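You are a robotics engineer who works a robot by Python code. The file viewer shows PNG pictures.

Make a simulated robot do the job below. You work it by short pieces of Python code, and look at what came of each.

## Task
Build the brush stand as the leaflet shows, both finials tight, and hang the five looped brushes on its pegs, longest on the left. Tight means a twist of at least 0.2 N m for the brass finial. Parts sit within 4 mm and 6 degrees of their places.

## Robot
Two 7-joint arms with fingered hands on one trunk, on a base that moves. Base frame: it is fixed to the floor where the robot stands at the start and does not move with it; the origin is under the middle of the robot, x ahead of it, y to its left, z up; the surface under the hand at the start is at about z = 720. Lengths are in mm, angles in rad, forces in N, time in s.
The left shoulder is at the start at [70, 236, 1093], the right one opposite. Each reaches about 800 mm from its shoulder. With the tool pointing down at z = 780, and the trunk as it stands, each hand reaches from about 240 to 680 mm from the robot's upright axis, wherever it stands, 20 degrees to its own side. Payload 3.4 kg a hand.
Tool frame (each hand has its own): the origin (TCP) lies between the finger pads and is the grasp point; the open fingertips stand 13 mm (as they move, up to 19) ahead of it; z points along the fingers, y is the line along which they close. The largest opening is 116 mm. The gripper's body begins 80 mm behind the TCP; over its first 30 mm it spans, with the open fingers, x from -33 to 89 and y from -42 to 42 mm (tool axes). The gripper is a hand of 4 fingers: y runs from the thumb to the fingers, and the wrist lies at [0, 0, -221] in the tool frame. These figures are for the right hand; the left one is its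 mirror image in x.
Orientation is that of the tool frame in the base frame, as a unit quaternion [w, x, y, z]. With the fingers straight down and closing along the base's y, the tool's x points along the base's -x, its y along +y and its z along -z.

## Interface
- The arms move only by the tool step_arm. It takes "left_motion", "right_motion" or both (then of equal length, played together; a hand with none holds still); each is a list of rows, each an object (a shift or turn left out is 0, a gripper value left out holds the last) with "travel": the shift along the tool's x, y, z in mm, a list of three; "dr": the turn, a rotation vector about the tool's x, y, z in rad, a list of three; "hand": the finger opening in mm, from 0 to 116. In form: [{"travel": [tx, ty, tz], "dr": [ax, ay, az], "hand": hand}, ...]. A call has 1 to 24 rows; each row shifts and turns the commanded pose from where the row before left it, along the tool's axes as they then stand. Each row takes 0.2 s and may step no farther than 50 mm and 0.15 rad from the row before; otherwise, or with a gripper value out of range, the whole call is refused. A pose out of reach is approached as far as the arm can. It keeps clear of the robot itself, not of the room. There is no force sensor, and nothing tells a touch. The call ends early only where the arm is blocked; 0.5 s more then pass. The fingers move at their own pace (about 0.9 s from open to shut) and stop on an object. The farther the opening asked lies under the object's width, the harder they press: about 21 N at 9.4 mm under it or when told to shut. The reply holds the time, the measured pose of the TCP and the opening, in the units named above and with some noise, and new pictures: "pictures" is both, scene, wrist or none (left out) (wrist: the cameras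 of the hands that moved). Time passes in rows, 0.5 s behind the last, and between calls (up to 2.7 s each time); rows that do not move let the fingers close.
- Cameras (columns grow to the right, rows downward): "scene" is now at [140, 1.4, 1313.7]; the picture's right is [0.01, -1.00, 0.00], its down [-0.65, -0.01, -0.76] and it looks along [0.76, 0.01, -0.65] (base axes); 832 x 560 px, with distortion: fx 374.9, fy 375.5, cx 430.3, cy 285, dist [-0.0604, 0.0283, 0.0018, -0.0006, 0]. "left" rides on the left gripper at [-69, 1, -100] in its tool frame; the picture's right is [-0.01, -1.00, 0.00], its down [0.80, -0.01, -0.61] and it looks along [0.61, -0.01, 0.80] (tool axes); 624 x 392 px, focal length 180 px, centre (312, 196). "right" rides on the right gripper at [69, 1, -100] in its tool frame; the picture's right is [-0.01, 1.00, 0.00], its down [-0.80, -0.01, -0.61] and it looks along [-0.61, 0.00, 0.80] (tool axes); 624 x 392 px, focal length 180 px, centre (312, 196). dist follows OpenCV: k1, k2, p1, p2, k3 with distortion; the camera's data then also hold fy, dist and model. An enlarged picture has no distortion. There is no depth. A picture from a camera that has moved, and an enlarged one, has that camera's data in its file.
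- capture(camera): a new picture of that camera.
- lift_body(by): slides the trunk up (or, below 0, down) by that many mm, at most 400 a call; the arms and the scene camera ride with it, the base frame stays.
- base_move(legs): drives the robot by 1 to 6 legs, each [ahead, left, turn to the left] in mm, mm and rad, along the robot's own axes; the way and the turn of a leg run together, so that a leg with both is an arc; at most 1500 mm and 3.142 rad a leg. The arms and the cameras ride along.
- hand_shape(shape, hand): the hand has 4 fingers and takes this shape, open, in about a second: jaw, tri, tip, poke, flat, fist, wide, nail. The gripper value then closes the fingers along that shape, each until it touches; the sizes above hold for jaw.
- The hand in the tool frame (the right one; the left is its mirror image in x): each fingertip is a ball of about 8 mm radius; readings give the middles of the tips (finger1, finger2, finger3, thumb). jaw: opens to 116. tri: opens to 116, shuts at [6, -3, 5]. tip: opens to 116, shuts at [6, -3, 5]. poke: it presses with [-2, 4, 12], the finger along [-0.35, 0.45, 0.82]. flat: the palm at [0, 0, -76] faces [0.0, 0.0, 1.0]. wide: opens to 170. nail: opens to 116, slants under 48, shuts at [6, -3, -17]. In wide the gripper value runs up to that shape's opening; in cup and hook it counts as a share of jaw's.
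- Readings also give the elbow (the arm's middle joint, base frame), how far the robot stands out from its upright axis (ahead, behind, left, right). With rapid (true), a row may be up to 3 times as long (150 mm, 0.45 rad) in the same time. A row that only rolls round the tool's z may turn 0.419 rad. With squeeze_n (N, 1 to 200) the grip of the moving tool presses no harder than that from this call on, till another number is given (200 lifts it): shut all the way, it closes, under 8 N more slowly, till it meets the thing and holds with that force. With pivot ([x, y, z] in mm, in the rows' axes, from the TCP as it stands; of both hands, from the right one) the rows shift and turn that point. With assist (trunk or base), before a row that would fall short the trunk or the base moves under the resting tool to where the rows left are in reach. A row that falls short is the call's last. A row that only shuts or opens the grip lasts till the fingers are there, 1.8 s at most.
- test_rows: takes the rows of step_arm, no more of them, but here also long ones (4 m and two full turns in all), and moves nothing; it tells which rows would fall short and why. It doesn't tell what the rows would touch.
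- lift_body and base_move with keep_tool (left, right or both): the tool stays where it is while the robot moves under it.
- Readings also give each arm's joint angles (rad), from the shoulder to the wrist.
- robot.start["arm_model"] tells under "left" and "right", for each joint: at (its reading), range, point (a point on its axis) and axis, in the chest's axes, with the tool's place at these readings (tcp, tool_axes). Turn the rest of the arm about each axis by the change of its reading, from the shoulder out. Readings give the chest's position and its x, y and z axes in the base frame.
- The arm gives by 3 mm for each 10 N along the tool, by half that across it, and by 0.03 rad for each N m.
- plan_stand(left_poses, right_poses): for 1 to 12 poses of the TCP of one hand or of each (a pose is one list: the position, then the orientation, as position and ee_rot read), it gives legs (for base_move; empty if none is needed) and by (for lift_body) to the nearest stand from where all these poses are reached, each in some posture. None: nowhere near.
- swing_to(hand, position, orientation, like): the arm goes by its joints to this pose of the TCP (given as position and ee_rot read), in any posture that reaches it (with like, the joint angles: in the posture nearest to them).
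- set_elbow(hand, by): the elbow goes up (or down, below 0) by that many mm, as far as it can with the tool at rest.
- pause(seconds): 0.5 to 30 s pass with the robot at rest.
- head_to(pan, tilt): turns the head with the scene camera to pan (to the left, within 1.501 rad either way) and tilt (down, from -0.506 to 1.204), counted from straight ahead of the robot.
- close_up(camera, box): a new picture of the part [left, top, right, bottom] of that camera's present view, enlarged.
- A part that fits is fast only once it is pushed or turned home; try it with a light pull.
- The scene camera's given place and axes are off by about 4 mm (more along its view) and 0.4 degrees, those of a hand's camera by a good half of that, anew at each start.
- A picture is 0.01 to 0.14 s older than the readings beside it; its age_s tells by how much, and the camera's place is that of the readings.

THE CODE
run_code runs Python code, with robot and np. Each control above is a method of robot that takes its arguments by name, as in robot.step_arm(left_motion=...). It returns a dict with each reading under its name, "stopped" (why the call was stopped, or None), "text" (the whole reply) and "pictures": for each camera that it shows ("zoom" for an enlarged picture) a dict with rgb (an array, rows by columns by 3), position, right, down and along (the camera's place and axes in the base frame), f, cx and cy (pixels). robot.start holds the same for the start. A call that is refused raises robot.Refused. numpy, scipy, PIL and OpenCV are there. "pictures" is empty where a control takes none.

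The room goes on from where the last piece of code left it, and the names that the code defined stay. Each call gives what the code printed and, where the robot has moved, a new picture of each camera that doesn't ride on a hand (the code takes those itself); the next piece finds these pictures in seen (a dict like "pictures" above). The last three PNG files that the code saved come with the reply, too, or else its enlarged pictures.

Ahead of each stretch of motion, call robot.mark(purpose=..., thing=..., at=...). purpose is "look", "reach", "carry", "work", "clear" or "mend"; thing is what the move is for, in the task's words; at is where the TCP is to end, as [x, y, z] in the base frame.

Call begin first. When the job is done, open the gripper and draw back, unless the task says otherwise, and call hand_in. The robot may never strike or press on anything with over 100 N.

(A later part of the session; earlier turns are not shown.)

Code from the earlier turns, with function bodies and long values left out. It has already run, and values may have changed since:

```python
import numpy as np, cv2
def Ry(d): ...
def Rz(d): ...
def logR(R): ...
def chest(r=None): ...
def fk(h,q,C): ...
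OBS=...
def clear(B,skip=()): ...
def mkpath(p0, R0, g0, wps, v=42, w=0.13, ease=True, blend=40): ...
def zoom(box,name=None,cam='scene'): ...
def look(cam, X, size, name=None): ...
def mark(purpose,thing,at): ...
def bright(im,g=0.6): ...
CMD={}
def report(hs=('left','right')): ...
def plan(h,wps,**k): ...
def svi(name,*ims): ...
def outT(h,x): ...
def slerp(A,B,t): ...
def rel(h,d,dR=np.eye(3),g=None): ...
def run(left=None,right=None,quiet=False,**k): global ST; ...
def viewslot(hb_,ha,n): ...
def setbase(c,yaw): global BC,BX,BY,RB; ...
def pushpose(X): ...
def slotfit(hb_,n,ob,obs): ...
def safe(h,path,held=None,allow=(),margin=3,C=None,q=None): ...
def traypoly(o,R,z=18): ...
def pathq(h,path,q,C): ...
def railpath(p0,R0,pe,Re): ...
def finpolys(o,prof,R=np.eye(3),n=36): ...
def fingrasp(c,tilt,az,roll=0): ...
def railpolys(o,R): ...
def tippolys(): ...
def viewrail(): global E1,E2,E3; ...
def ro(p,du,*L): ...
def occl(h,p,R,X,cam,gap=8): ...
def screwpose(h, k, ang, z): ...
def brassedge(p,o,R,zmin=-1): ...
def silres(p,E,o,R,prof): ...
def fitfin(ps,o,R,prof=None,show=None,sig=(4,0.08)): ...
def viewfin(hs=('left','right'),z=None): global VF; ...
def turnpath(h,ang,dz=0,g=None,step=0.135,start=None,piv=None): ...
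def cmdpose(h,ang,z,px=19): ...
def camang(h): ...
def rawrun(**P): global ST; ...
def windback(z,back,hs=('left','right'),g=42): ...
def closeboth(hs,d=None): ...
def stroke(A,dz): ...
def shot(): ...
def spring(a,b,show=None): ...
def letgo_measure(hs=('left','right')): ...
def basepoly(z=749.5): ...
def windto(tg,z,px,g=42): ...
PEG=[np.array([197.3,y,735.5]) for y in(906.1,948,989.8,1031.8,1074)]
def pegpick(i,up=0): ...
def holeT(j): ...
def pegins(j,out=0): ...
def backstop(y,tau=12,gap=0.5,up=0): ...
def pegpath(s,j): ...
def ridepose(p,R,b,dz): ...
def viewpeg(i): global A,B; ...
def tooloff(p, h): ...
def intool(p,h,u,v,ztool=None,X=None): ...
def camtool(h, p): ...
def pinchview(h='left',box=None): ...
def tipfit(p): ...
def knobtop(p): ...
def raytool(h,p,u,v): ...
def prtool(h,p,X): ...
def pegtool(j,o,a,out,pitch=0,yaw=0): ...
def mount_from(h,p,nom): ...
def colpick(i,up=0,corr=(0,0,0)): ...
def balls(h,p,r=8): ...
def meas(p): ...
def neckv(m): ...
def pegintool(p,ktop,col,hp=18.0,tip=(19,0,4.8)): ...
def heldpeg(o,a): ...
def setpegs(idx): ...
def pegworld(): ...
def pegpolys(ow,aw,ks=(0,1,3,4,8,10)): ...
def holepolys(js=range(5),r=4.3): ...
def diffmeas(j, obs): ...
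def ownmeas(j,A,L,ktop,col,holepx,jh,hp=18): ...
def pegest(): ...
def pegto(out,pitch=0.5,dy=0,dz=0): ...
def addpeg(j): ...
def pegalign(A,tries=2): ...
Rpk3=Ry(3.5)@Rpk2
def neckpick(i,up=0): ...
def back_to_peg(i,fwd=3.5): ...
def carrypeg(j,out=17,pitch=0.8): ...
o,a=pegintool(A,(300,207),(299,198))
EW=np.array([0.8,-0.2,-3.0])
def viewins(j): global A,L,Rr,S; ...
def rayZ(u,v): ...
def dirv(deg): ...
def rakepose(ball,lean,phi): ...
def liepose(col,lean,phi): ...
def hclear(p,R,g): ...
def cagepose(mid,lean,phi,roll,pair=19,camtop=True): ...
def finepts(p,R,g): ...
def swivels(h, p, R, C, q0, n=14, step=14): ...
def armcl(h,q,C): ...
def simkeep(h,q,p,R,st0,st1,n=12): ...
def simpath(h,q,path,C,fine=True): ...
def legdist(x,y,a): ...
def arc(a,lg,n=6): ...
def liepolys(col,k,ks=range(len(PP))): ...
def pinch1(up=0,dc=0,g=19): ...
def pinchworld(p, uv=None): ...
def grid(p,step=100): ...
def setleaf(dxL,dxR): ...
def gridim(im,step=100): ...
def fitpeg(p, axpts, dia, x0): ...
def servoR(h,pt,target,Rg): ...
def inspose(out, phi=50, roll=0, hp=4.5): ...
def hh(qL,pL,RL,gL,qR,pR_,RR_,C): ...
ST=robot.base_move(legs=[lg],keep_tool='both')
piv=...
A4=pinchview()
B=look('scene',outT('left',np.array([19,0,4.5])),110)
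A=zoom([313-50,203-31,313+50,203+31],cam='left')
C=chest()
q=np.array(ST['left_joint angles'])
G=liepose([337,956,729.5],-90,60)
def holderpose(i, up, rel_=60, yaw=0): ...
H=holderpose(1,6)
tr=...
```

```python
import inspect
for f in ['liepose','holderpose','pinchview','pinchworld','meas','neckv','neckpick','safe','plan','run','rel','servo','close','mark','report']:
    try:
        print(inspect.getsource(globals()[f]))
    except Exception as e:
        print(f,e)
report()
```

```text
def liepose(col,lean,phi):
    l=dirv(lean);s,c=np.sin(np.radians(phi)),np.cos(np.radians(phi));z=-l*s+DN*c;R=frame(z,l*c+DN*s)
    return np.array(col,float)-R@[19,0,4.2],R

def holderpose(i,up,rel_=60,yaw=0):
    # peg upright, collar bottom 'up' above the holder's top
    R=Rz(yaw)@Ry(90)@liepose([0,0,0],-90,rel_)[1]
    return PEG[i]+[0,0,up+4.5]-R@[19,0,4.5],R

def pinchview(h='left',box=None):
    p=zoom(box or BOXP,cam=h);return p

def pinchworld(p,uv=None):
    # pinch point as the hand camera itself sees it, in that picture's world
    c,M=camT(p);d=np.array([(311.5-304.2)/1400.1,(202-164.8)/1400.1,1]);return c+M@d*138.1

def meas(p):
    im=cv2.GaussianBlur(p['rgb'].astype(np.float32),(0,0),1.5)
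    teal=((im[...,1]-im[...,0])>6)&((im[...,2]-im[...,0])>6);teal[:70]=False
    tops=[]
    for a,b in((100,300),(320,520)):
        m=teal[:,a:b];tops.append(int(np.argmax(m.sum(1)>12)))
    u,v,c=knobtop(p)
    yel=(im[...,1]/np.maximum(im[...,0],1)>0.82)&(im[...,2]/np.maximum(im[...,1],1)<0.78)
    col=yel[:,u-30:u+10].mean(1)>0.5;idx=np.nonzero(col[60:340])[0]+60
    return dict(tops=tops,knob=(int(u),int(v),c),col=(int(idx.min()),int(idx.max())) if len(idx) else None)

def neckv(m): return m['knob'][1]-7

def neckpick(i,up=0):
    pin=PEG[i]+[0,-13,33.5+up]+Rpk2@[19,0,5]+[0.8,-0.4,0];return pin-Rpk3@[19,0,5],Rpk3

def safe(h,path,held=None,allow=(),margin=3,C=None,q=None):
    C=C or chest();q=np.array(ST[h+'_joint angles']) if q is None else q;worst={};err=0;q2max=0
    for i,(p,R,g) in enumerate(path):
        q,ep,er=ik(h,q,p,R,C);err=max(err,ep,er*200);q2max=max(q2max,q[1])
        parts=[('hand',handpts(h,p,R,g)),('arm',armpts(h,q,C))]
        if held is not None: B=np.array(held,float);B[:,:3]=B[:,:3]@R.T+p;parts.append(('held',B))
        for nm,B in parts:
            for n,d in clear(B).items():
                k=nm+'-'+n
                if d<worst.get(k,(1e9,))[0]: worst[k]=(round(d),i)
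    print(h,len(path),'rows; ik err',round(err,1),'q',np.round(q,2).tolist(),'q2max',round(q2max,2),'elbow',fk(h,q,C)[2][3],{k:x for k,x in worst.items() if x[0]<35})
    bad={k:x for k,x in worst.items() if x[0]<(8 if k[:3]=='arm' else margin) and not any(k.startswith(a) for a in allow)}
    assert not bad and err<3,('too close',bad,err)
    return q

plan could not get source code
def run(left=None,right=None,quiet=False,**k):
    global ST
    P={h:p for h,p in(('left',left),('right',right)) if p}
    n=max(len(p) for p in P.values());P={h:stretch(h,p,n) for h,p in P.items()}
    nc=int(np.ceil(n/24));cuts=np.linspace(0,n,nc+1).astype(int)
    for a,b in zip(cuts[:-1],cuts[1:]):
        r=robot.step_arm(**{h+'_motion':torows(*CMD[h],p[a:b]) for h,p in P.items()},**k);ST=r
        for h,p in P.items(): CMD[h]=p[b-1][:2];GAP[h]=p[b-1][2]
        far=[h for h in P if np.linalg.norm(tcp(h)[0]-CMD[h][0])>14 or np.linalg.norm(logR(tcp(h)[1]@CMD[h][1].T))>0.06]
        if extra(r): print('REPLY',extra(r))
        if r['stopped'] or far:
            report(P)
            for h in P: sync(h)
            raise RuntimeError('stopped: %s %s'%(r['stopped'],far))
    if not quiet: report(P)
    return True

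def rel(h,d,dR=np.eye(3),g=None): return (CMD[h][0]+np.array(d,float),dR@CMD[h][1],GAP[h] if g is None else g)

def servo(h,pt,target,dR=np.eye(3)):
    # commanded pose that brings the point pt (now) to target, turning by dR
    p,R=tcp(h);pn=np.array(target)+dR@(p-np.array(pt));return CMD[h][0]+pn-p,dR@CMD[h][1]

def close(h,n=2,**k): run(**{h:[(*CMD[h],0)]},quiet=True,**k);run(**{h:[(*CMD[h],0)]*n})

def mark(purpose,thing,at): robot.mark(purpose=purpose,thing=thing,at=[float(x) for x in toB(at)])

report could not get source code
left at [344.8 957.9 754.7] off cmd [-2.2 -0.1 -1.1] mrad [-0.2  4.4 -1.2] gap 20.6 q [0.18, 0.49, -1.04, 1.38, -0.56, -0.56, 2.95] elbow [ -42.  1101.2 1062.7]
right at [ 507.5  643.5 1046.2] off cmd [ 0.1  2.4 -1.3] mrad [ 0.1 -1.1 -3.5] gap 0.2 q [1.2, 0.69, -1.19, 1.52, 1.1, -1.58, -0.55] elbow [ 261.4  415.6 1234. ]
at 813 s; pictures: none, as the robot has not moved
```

```python
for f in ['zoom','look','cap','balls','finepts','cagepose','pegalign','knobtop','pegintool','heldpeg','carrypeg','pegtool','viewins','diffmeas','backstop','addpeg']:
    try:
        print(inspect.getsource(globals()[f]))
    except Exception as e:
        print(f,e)
p=pinchview()
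p2=look('scene',np.array([337,956,727.]),140)
```

```text
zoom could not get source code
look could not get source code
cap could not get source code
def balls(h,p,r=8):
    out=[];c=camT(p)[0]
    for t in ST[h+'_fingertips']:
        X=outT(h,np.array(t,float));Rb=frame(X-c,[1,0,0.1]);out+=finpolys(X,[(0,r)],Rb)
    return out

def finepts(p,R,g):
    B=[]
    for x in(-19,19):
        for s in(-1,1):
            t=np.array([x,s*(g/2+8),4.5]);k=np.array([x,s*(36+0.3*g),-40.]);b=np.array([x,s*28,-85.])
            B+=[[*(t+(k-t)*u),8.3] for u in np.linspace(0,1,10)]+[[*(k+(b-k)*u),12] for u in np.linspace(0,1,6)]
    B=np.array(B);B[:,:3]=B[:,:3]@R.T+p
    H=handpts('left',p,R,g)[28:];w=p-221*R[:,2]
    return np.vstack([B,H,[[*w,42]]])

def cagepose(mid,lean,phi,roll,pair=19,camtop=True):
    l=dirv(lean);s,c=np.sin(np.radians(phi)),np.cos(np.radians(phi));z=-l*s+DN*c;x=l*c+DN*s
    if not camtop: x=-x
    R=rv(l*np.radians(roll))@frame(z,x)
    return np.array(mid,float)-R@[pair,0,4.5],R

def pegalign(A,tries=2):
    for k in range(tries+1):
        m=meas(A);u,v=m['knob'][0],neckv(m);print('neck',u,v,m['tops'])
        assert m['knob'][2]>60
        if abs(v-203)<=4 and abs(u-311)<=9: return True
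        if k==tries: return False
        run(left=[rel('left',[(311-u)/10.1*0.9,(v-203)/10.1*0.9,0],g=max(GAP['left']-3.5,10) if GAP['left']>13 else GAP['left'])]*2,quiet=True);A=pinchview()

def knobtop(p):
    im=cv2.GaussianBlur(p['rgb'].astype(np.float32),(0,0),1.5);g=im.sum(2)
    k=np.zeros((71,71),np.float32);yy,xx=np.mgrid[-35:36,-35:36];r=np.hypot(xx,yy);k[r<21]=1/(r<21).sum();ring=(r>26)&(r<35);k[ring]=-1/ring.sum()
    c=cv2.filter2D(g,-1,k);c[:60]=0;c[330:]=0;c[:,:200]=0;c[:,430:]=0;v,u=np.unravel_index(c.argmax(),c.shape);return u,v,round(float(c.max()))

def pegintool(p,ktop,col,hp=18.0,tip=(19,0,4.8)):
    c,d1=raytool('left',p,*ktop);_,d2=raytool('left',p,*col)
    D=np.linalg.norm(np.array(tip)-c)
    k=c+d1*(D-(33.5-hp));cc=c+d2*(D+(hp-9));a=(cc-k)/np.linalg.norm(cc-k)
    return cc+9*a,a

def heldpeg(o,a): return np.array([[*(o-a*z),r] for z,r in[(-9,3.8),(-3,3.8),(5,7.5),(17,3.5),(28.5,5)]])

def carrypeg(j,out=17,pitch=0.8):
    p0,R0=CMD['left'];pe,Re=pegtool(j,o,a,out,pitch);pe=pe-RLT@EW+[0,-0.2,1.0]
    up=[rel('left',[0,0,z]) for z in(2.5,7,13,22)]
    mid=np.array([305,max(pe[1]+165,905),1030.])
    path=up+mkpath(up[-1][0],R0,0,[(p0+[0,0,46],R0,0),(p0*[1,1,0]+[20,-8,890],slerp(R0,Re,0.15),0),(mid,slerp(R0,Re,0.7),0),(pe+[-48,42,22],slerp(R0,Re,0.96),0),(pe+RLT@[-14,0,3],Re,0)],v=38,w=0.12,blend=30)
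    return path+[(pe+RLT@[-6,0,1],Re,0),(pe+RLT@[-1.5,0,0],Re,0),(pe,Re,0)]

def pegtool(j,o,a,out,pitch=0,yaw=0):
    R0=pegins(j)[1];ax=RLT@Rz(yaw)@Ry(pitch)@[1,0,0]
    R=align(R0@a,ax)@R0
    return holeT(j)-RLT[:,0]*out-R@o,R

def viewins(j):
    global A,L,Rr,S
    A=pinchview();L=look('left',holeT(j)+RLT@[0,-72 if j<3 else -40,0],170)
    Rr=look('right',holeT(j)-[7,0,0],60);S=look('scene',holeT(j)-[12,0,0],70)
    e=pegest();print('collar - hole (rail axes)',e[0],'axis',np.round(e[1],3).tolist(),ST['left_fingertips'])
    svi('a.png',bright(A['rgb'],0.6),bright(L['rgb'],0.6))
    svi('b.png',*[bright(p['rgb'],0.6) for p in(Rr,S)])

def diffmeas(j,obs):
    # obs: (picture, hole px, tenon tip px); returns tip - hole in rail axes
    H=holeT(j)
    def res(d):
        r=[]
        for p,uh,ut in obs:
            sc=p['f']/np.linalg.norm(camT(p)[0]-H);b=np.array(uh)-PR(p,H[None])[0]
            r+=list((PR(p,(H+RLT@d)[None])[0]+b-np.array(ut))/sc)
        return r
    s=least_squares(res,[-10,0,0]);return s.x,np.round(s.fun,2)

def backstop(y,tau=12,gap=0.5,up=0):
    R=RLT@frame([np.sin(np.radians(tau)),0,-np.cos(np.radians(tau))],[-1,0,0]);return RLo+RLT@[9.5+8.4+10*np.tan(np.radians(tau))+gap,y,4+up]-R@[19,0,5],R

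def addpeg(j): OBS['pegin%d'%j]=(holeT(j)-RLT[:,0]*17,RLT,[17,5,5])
at 814 s; pictures: 1772_zoom.png, 1774_zoom.png
```

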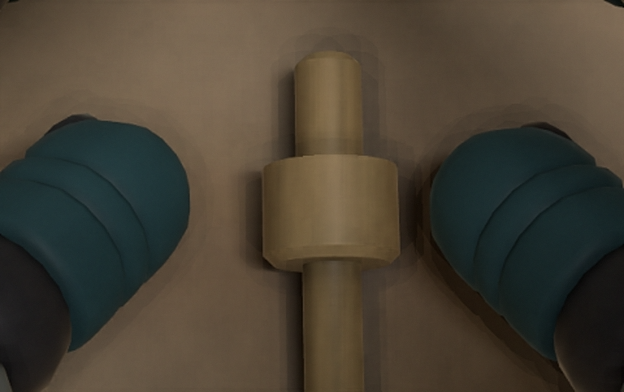

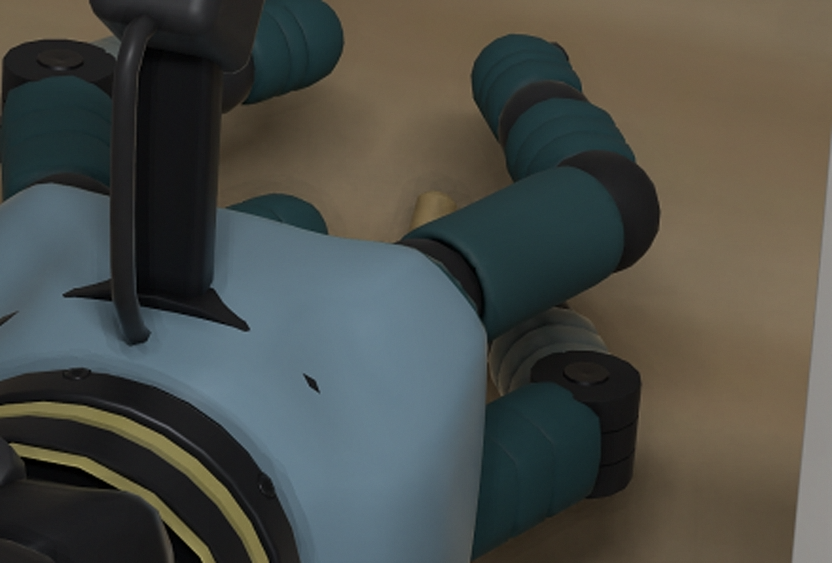

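```python
G=liepose([337,956,729.5],-90,60)
Gp=(G[0]+[0,0,3.5],G[1],21)
path=plan('left',[Gp],v=6,w=0.04)
safe('left',path,allow=('hand-table',),margin=2)
mark('mend','dropped peg',G[0])
run(left=path)
A=pinchview();print(pinchworld(A), outT('left',np.array([19,0,4.5])),ST['left_fingertips'])
```

```text
left 6 rows; ik err 0.1 q [-0.18, 0.05, -0.3, 1.25, -1.39, -0.09, 3.0] q2max 0.48 elbow [ -98.5  981.6 1035.4] {'hand-table': (4, 4), 'hand-holder': (20, 5)}
left at [341.6 955.4 749. ] off cmd [-1.2 -0.6 -2.6] mrad [-0.1  4.4 -5.1] gap 21.5 q [-0.18, 0.08, -0.33, 1.26, -1.35, -0.11, 3.0] elbow [-100.6  986.8 1035. ]
[339.1 956.1 729.3] [336.  955.4 730.3] [[-19.0, 18.8, 5.4], [19.2, 18.3, 4.0], [18.7, -19.0, 3.6], [-18.7, -19.6, 4.6]]
at 816 s; pictures: scene, 1776_zoom.png
```

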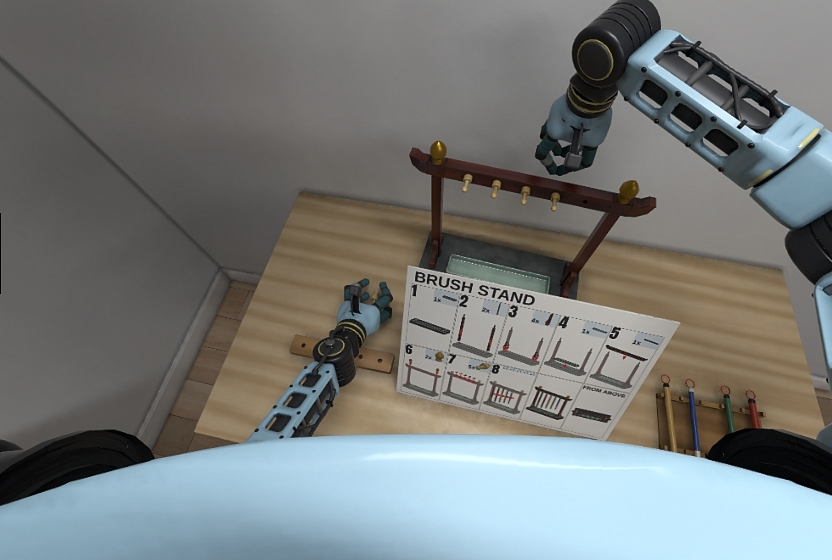

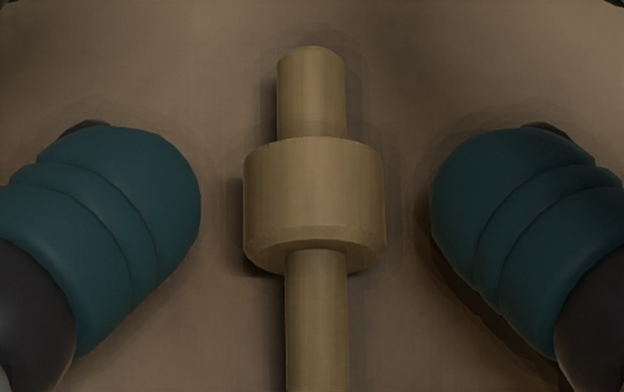

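```python
run(left=[rel('left',[0,0.2,-0.5],g=18),rel('left',[0,0.2,-0.8],g=16),rel('left',[0,0.2,-0.8],g=16)],squeeze_n=5)
A=pinchview();print(pinchworld(A), outT('left',np.array([19,0,4.5])),ST['left_fingertips'])
svi('a.png',bright(A['rgb'],0.6))
```

```text
left at [340.1 955.8 748.9] off cmd [-2.8 -0.4 -1.9] mrad [ 0.9  4.2 -1.3] gap 15.5 q [-0.19, 0.04, -0.27, 1.25, -1.38, -0.07, 2.96] elbow [ -99.8  975.9 1036.1]
[338.  955.9 727.1] [334.4 955.9 730.2] [[-19.3, 15.7, 5.2], [18.8, 15.8, 5.0], [19.2, -15.9, 5.4], [-17.4, -16.0, 4.5]]
at 817 s; pictures: scene, a.png
```

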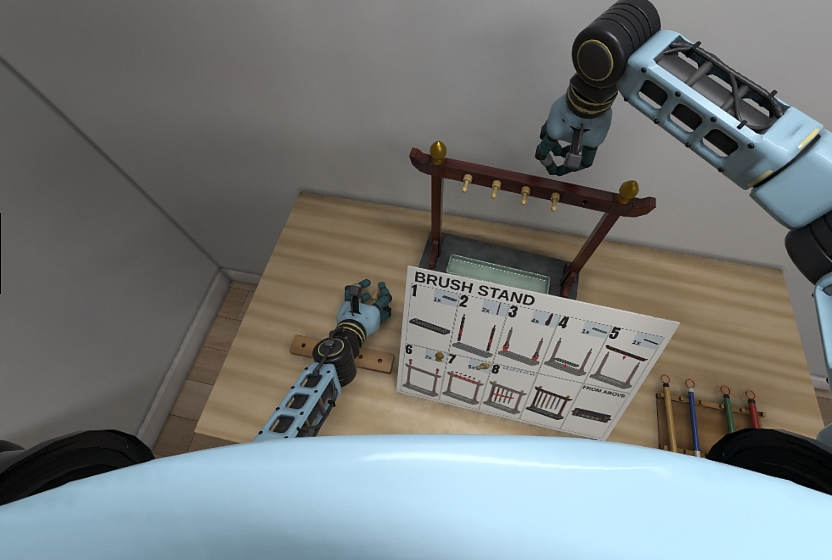

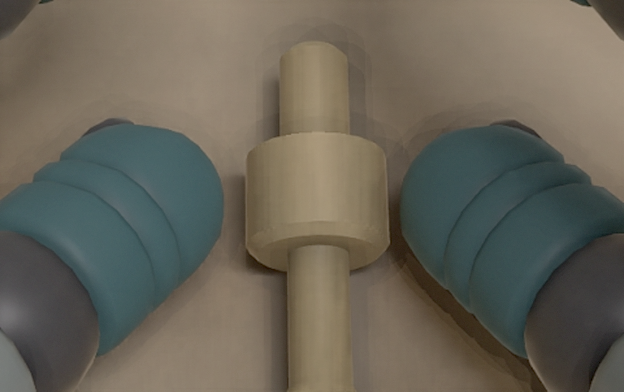

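```python
A0=A
run(left=[rel('left',[0.5,-0.3,-1.3],g=16),rel('left',[0.5,-0.3,-1.3],g=16)],squeeze_n=5)
A=pinchview();print(pinchworld(A), outT('left',np.array([19,0,4.5])),ST['left_fingertips'])
svi('a.png',bright(A['rgb'],0.6))
```

```text
left at [341.6 955.9 749.2] off cmd [-1.7 -0.  -0.3] mrad [-0.   5.7 -1.8] gap 15.4 q [-0.2, -0.03, -0.19, 1.24, -1.32, -0.01, 2.82] elbow [-100.1  961.4 1032.9]
[339.6 954.2 725.2] [335.9 955.9 730.5] [[-19.3, 15.7, 5.2], [18.8, 15.8, 5.0], [19.2, -15.9, 5.4], [-17.4, -16.0, 4.5]]
at 817 s; pictures: scene, a.png
```

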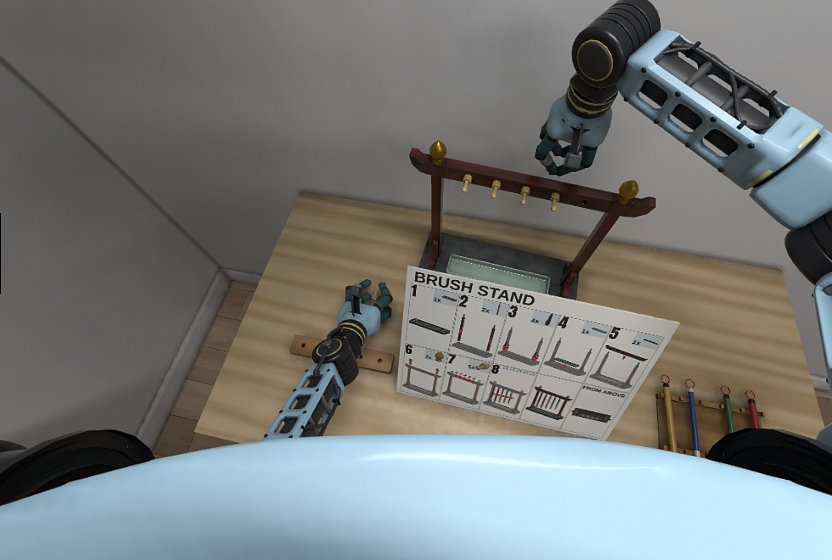

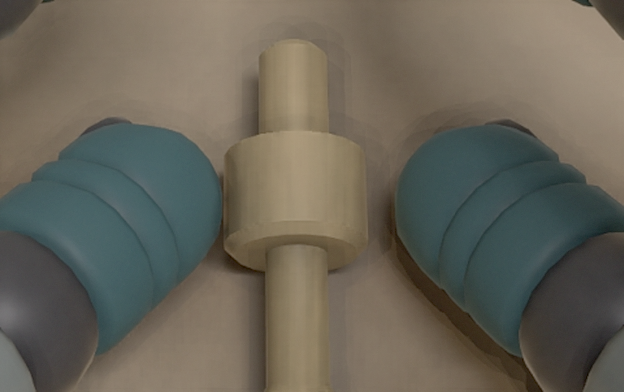

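```python
mark('mend','dropped peg',CMD['left'][0])
run(left=[rel('left',[0,0.5,0.2],g=8)]*3,squeeze_n=5)
A=pinchview();print(outT('left',np.array([19,0,4.5])),ST['left_fingertips'])
svi('a.png',bright(A['rgb'],0.6))
```

```text
left at [342.7 956.7 748.7] off cmd [-0.7  0.3 -1. ] mrad [-0.   5.7 -1.8] gap 7.4 q [-0.2, -0.01, -0.21, 1.25, -1.3, -0.03, 2.83] elbow [-100.5  970.  1035.9]
[337.  956.7 730. ] [[-19.8, 12.1, 3.8], [19.6, 12.7, 5.1], [18.1, -13.0, 5.0], [-18.9, -12.2, 5.3]]
at 819 s; pictures: scene, a.png
```

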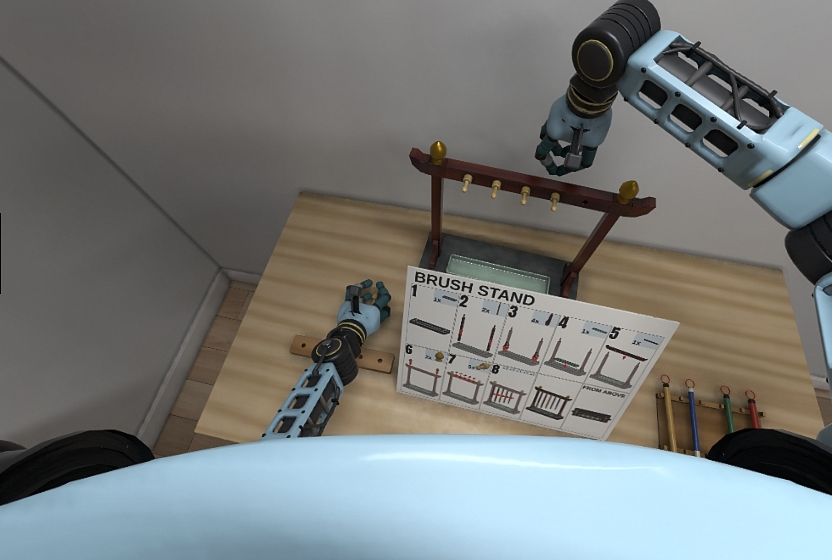

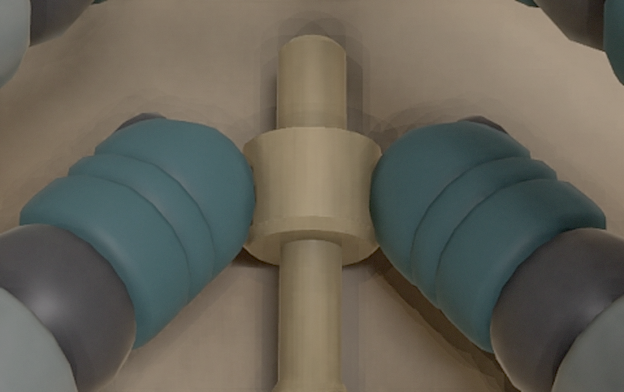

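```python
print(OBS['holder'],PEG[1])
p0,R0=CMD['left']
pin0=p0+R0@[19,0,4.5]
H1=holderpose(1,15)
def pinpose(pin,ang): 
    R=Ry(ang)@R0;return np.array(pin,float)-R@[19,0,4.5],R
Hp=H1[0]+H1[1]@[19,0,4.5]
print(pin0,Hp,np.degrees(logR(H1[1]@R0.T)))
up=[rel('left',[0,0,z]) for z in(3,8,15)]
w1=pinpose(pin0+[-8,0,38],10);w2=pinpose([262,951,800],52);w3=pinpose(Hp+[6,0,16],84)
path=up+mkpath(up[-1][0],R0,8,[(*w1,8),(*w2,8),(*w3,8),(*H1,8)],v=25,w=0.11,blend=15)
PEGC=np.array([[*(np.array([19,0,4.5])+R0.T@[x,0,0]),r] for x,r in[(15,3.6),(9,3.6),(0,7.2),(-10,3.2),(-24,5)]])
q=safe('left',path,held=PEGC,allow=('hand-table','held-table','held-holder'),margin=2)
for up_ in(15,12,7,5):
    h_=holderpose(1,up_);print(up_,{k:round(v,1) for k,v in clear(finepts(*h_,8)).items() if v<25})
```

```text
([196.6, 990, 730], array([[1., 0., 0.],
       [0., 1., 0.],
       [0., 0., 1.]]), [20, 106, 10.5]) [196.6 948.  740.5]
[337.8 956.4 731. ] [196.6 948.  760. ] [ 0. 90.  0.]
left 19 rows; ik err 0.1 q [0.52, 0.16, -0.9, 0.9, 0.73, -1.68, 1.92] q2max 0.53 elbow [  67.1 1032.9 1082.9] {'hand-table': (5, 0), 'hand-holder': (4, 18), 'held-table': (7, 0), 'held-holder': (1, 18)}
15 {'table': 12.7, 'holder': 4.6}
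12 {'table': 9.7, 'holder': 4.6}
7 {'table': 4.7, 'holder': 3.2}
5 {'table': 2.7, 'holder': 1.2}
at 819 s; pictures: none, as the robot has not moved
```

```python
def pegmask(p):
    im=cv2.GaussianBlur(p['rgb'].astype(np.float32),(0,0),1.5)
    return (im[...,1]/np.maximum(im[...,0],1)>0.80)&(im[...,2]/np.maximum(im[...,1],1)<0.72)
def pegrows(p):
    m=pegmask(p)[:,295:330].mean(1)>0.5;i=np.nonzero(m)[0];return (int(i.min()),int(i.max()),int(m.sum())) if len(i) else None
print(pegrows(A))
H1=holderpose(1,18);Hp=H1[0]+H1[1]@[19,0,4.5];w3=pinpose(Hp+[6,0,15],84)
rest=mkpath(up[-1][0],R0,8,[(*w1,8),(*w2,8),(*w3,8),(*H1,8)],v=25,w=0.11,blend=15)
mark('mend','dropped peg',H1[0])
run(left=up,squeeze_n=5,quiet=True)
A1=pinchview();print(pegrows(A1),ST['left_fingertips'])
svi('a.png',bright(A1['rgb'],0.6))
```

```text
(35, 391, 349)
(40, 391, 344) [[-19.8, 12.1, 3.8], [19.6, 12.7, 5.1], [18.1, -13.0, 5.0], [-18.9, -12.2, 5.3]]
at 820 s; pictures: scene, a.png
```

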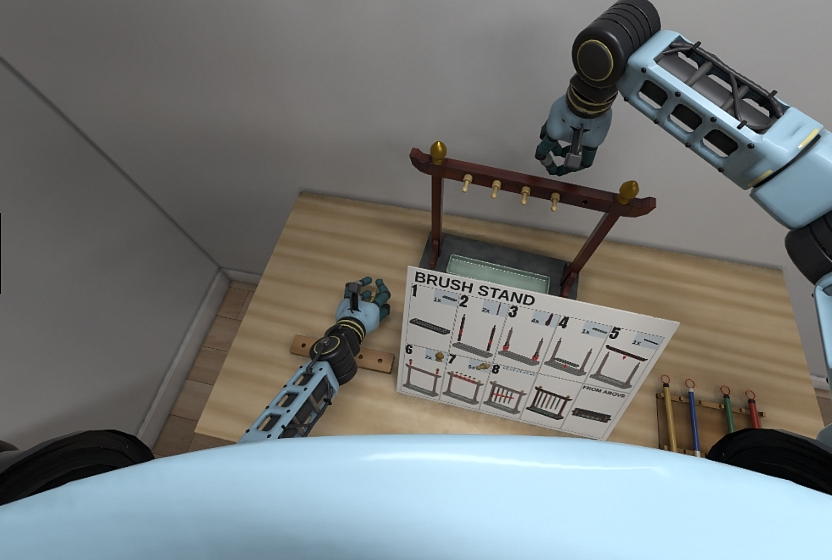

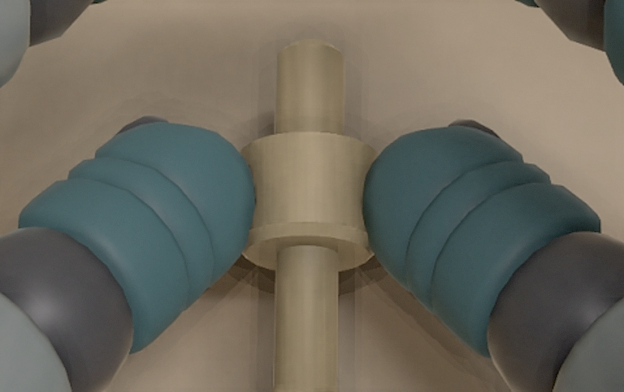

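```python
run(left=rest,squeeze_n=5)
A2=pinchview();print(pegrows(A2),ST['left_fingertips'])
L=look('left',PEG[1]+[0,0,8],110);S=look('scene',PEG[1]+[0,0,15],80)
svi('a.png',bright(A2['rgb'],0.6),bright(L['rgb'],0.6));svi('b.png',bright(S['rgb'],0.6))
```

```text
left at [213.1 946.2 757.2] off cmd [-2.2 -1.8 -0.2] mrad [-4.2  6.1  4.3] gap 7.9 q [0.49, 0.18, -0.86, 0.96, 0.7, -1.71, 1.92] elbow [  63.1 1036.9 1073.8]
(217, 309, 13) [[-19.8, 12.1, 3.8], [19.0, 12.1, 3.9], [19.3, -12.0, 4.0], [-18.9, -12.2, 5.3]]
at 824 s; pictures: scene, a.png, b.png
```

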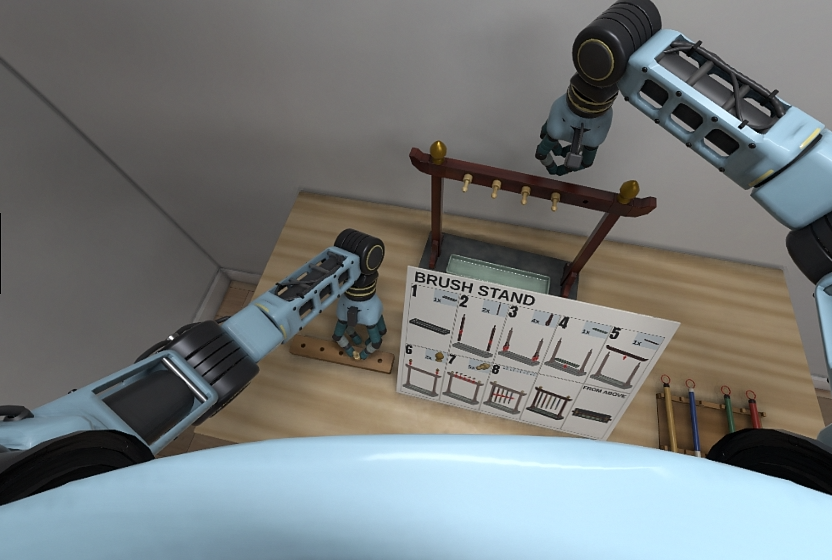

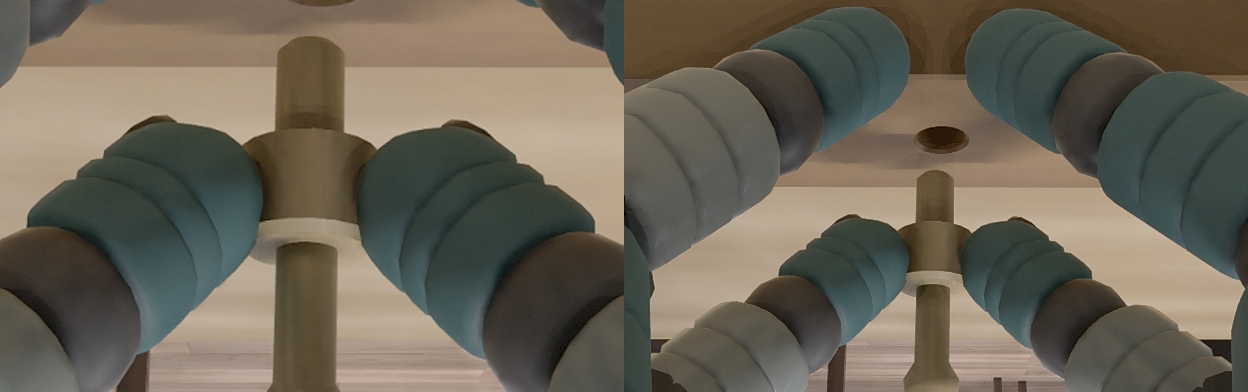

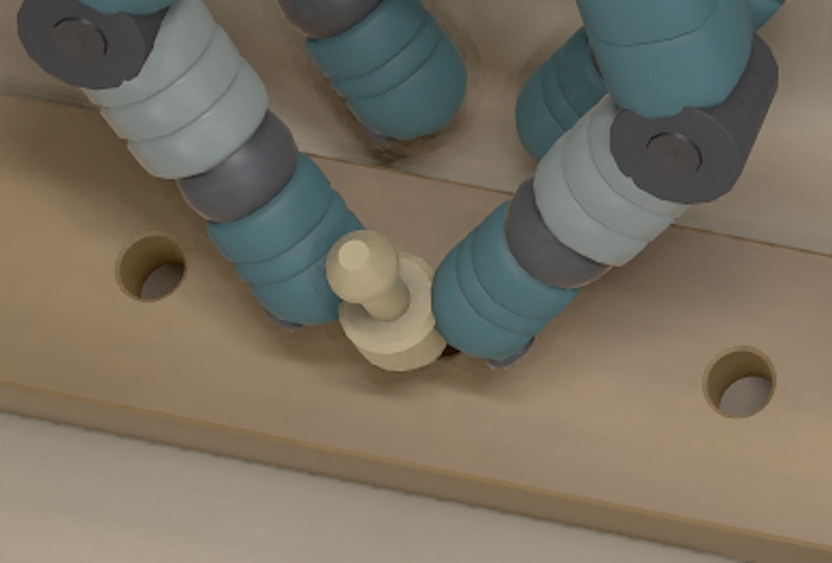

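```python
run(left=[rel('left',[3.7,-1.1,-2.0]),rel('left',[3.7,-1.1,-3.6])],squeeze_n=5)
L=look('left',PEG[1]+[0,0,8],60);S=look('scene',PEG[1]+[0,0,15],80)
svi('a.png',bright(L['rgb'],0.6));svi('b.png',bright(S['rgb'],0.6))
```

```text
left at [217.3 947.6 752.8] off cmd [-1.7  0.7 -1. ] mrad [-3.6  4.1  2.4] gap 7.9 q [0.51, 0.16, -0.86, 0.91, 0.7, -1.7, 1.91] elbow [  68.  1031.3 1076.2]
at 825 s; pictures: scene, a.png, b.png
```

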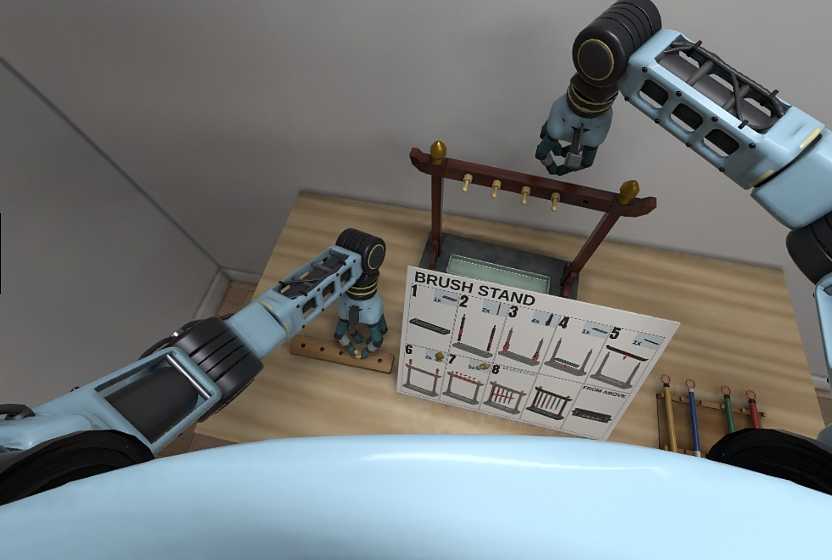

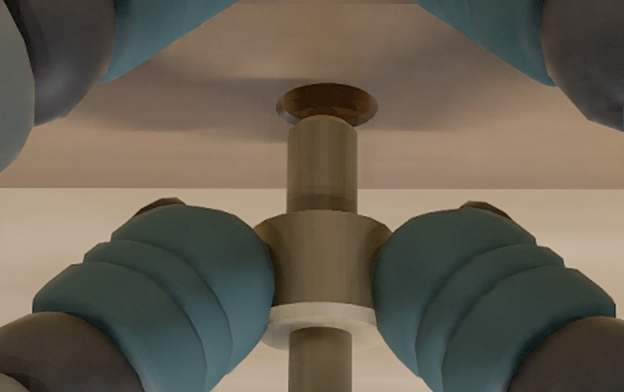

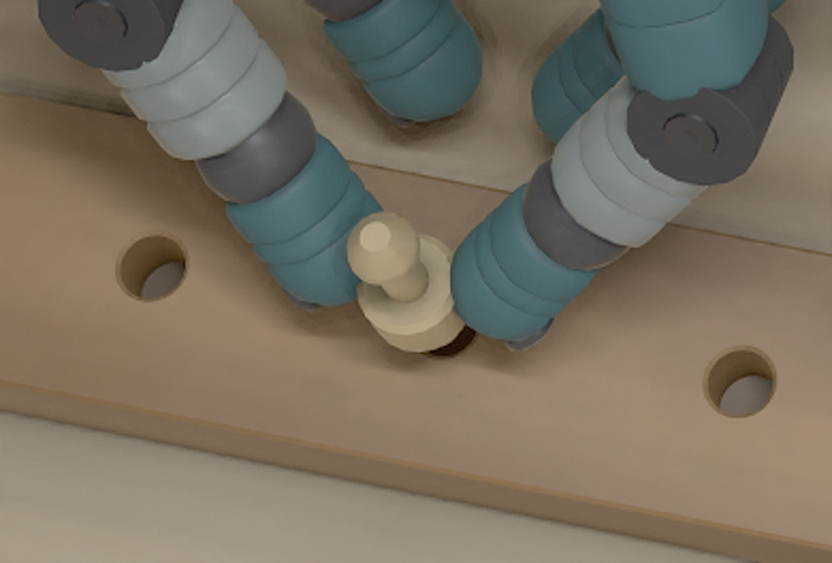

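```python
run(left=[rel('left',[0,-0.5,-3.5]),rel('left',[0,-0.5,-6.5]),rel('left',[0,-0.5,-8.3])],squeeze_n=5)
L=look('left',PEG[1]+[0,0,8],60)
svi('a.png',bright(L['rgb'],0.6))
```

```text
left at [217.9 946.7 744.1] off cmd [-1.1  0.3 -1.4] mrad [-3.6  4.1  2.4] gap 7.8 q [0.52, 0.13, -0.87, 0.85, 0.69, -1.66, 1.89] elbow [  68.6 1026.9 1078.7]
at 826 s; pictures: scene, a.png
```

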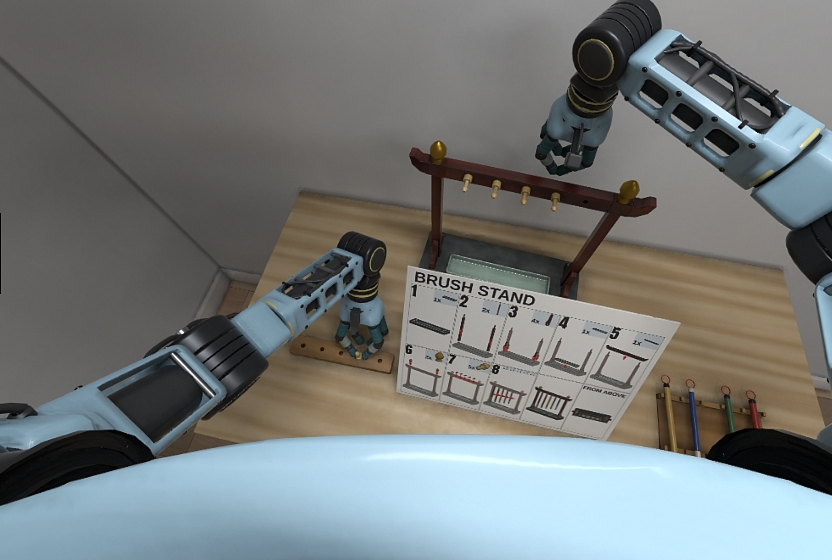

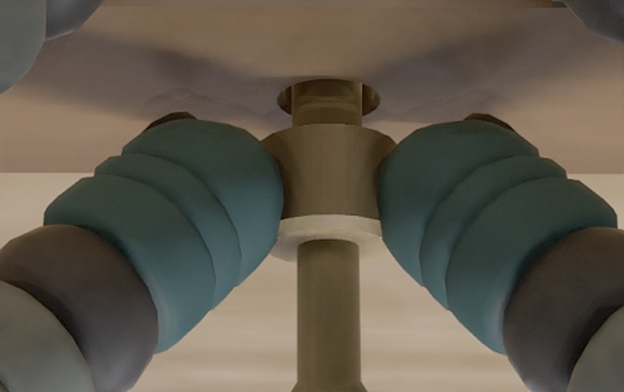

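```python
mark('clear','dropped peg',CMD['left'][0])
run(left=[rel('left',[0,0,0],g=22)]*2)
L=look('left',PEG[1]+[0,0,8],70);S=look('scene',PEG[1]+[0,0,15],80)
svi('a.png',bright(L['rgb'],0.6));svi('b.png',bright(S['rgb'],0.6))
print(Rpk3,neckpick(1),neckpick(1)[0]+Rpk3@[19,0,5])
print(np.degrees(logR(Rpk3@CMD['left'][1].T)))
```

```text
left at [217.9 946.5 744. ] off cmd [-1.1  0.1 -1.5] mrad [-3.6  4.1  2.4] gap 22.5 q [0.52, 0.13, -0.87, 0.85, 0.69, -1.66, 1.89] elbow [  68.1 1028.7 1079.8]
[[-0.   1.  -0. ]
 [ 0.8  0.  -0.6]
 [-0.6 -0.1 -0.8]] (array([198.3, 934.6, 774. ]), array([[-0. ,  1. , -0. ],
       [ 0.8,  0. , -0.6],
       [-0.6, -0.1, -0.8]])) [197.4 946.8 758.6]
[-54.2 -49.4 -76.7]
at 827 s; pictures: scene, a.png, b.png
```

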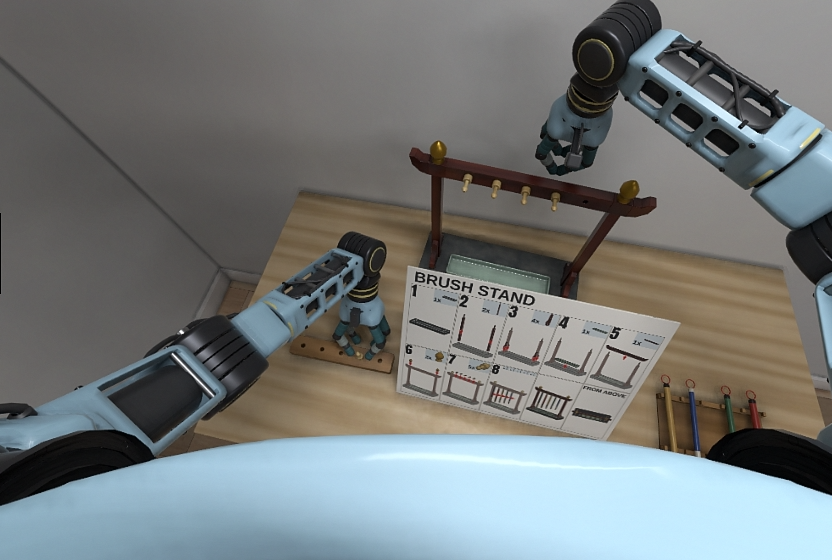

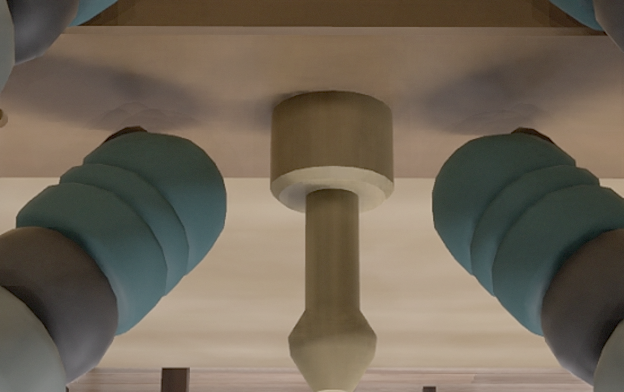

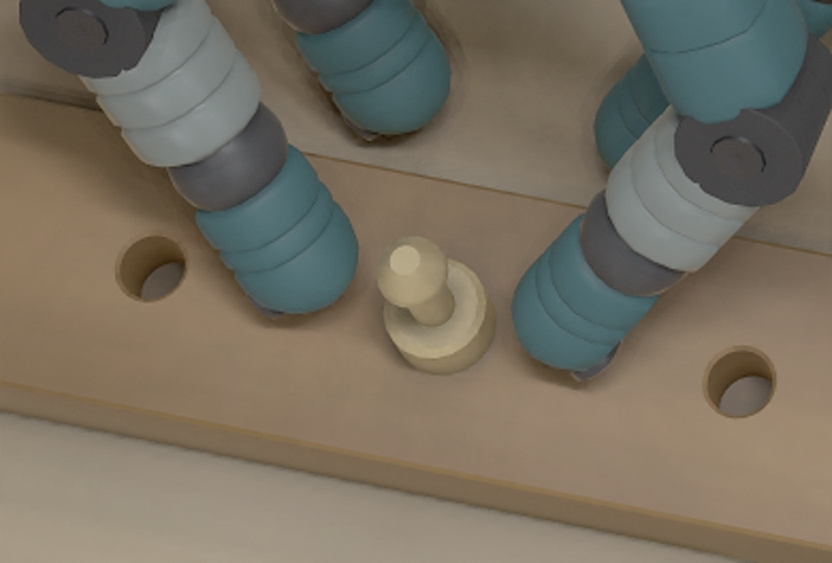

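```python
p0,R0=CMD['left'];pin0=p0+R0@[19,0,4.5]
Np=neckpick(1);pinN=Np[0]+Rpk3@[19,0,5]+[-0.7,0,0]
def pp(pin,R): return np.array(pin,float)-R@[19,0,5],R
w=[(*pp(pin0+[0,0,20],R0),22),(*pp(pin0+[0,0,42],slerp(R0,Rpk3,0.2)),22),(*pp(pinN+[0,0,36],slerp(R0,Rpk3,0.8)),20),(*pp(pinN+[0,0,18],Rpk3),18),(*pp(pinN,Rpk3),17)]
path=plan('left',w,v=20,w=0.12,blend=10)
OBS['peg1']=(PEG[1]+[0,0,17],np.eye(3),[6,6,17])
print([k for k in OBS])
q=safe('left',path,allow=('hand-table','hand-peg1'),margin=2)
print([round(clear(finepts(*x))['peg1'],1) for x in path])
print(EW,o,a)
```

```text
['leaf', 'wall', 'wallL', 'table', 'base', 'postR', 'tipR', 'postL', 'tipL', 'brLb', 'buLb', 'brRb', 'buRb', 'brLf', 'buLf', 'holder', 'brushes', 'brRf', 'buRf', 'trayin', 'railon', 'finL', 'finR', 'pegin0', 'pegin1', 'pegin2', 'pegin3', 'strutL', 'strutR', 'plate', 'peg1']
left 19 rows; ik err 0.1 q [0.15, 0.68, -0.77, 1.48, 1.35, -1.09, 0.06] q2max 0.72 elbow [ -51.7 1144.9 1089.5] {'hand-leaf': (31, 5), 'hand-table': (14, 0), 'hand-holder': (8, 0), 'hand-peg1': (2, 18)}
[3.1, 3.1, 4.8, 8.4, 10.9, 10.6, 10.2, 9.8, 9.5, 9.4, 9.4, 9.8, 10.5, 11.5, 8.5, 5.3, 3.3, 2.2, 2.0]
[ 0.8 -0.2 -3. ] [29.8  1.2 19.3] [ 0.6 -0.   0.8]
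at 827 s; pictures: none, as the robot has not moved
```

```python
mark('reach','last peg',Np[0])
run(left=path)
A=pinchview();m=meas(A);print(m,neckv(m),np.mean(m['tops'])+78)
S=look('scene',PEG[1]+[0,0,15],80)
svi('a.png',bright(A['rgb'],0.6));svi('b.png',bright(S['rgb'],0.6))
```

```text
left at [195.6 934.7 773.4] off cmd [-2.1  0.1 -0.6] mrad [-2.2  2.2 -3.8] gap 17.9 q [0.16, 0.68, -0.78, 1.48, 1.36, -1.09, 0.06] elbow [ -53.9 1146.  1089.8]
{'tops': [123, 128], 'knob': (302, 207, 118), 'col': (132, 228)} 200 203.5
at 831 s; pictures: scene, a.png, b.png
```

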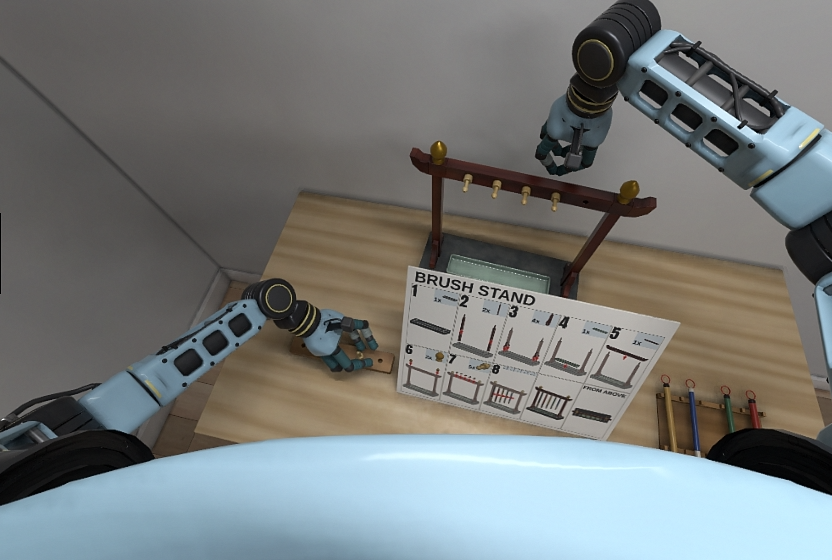

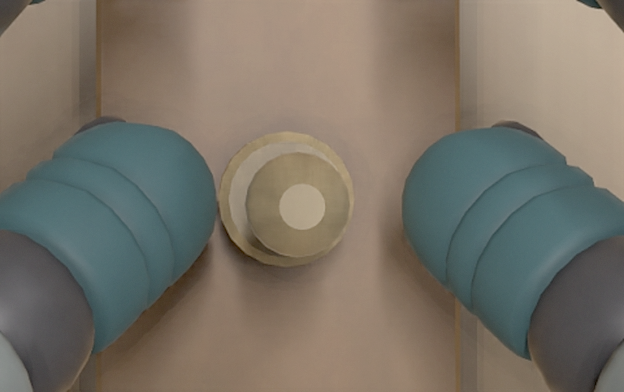

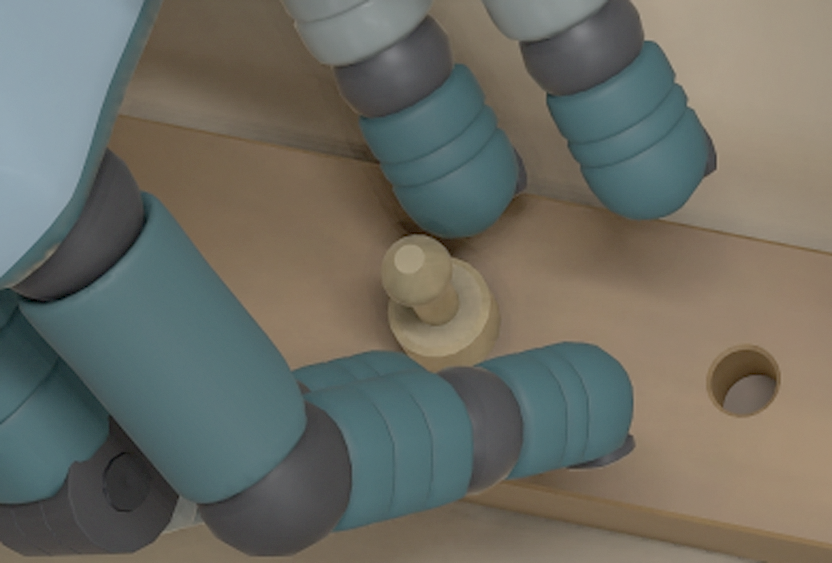

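```python
run(left=[rel('left',[1.8,-0.1,0.2],g=13)]*2,quiet=True)
A=pinchview();m=meas(A);print(m,neckv(m),np.mean(m['tops'])+78);report(['left'])
svi('a.png',bright(A['rgb'],0.6))
```

```text
{'tops': [138, 138], 'knob': (326, 191, 121), 'col': (135, 250)} 184 216.0
left at [198.  934.5 774.1] off cmd [-1.4 -0.  -0.1] mrad [-2.   2.8 -1.9] gap 15.8 q [0.16, 0.68, -0.78, 1.48, 1.36, -1.09, 0.06] elbow [ -52.6 1144.7 1090.6]
at 832 s; pictures: scene, a.png
```

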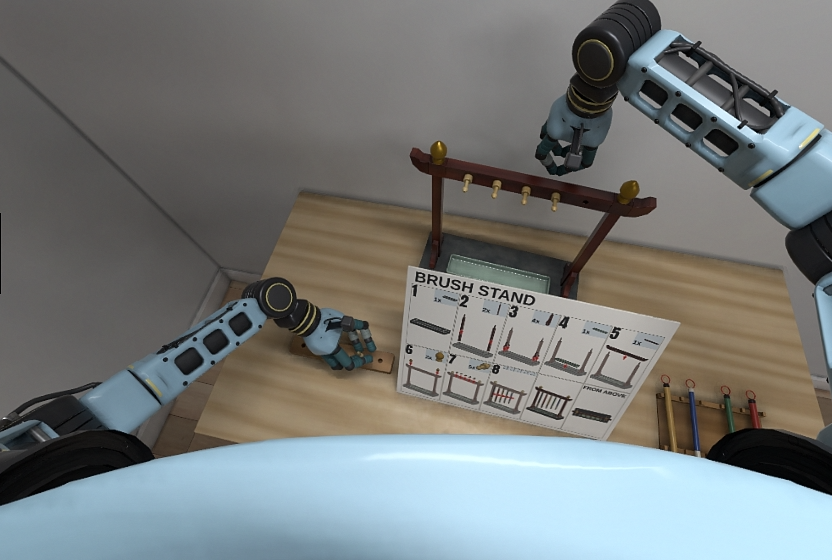

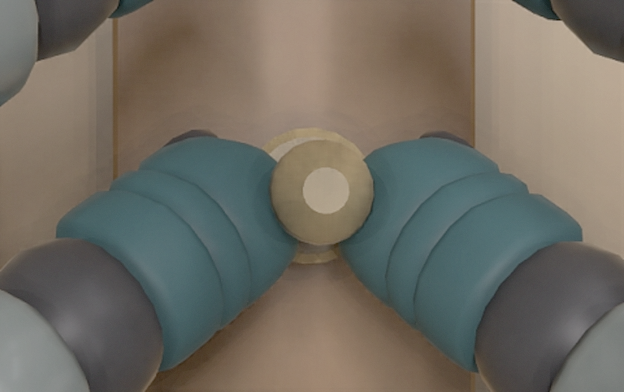

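```python
print(ST['left_fingertips'],ST['text'][:1500])
A=pinchview();m=meas(A);print(m,neckv(m),np.mean(m['tops'])+78)
S=look('scene',PEG[1]+[0,0,15],80)
svi('a.png',bright(A['rgb'],0.6));svi('b.png',bright(S['rgb'],0.6))
```

```text
[[-19.0, 10.3, 1.9], [19.4, 9.4, 1.4], [19.0, -9.6, 2.6], [-18.0, -12.2, 3.4]] time: 832.1
left_position: [1329.3, 308.3, 774.1]
left_ee_rot: [0.041, 0.922, 0.22, -0.317]
left_finger_gap: 15.8
left_shape: jaw
left_fingertips: [[-19.0, 10.3, 1.9], [19.4, 9.4, 1.4], [19.0, -9.6, 2.6], [-18.0, -12.2, 3.4]]
left_joint angles: [0.161, 0.681, -0.778, 1.48, 1.363, -1.093, 0.058]
left_elbow: [1409.9, 625.3, 1090.6]
right_position: [1200.2, -95.5, 1046.2]
right_ee_rot: [0.087, 0.559, 0.823, -0.059]
right_finger_gap: 0.2
right_shape: jaw
right_fingertips: [[18.6, 5.4, 5.0], [-19.4, 5.8, 4.3], [-18.9, -5.1, 4.2], [18.9, -3.4, 3.3]]
right_joint angles: [1.204, 0.688, -1.194, 1.515, 1.1, -1.576, -0.553]
right_elbow: [883.3, 25.7, 1236.0]
left joints allow a turn about the tool's z of: [2.967, -2.967]
trunk travel left (down, up): [-816.0, 124.0]
robot x, y, heading: [1023.5, 490.3, -0.922]
stands out: [607.0, 263.0, 470.0, 463.0]
chest position: [1024.3, 485.8, 1309.5]
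chest axes: [[0.6062, -0.7953, -0.0025], [0.7953, 0.6062, -0.0001], [0.0016, -0.0019, 1.0]]
head pan, tilt: [0.002, 1.101]
{'tops': [138, 139], 'knob': (326, 191, 109), 'col': (135, 250)} 184 216.5
at 832 s; pictures: a.png, b.png
```

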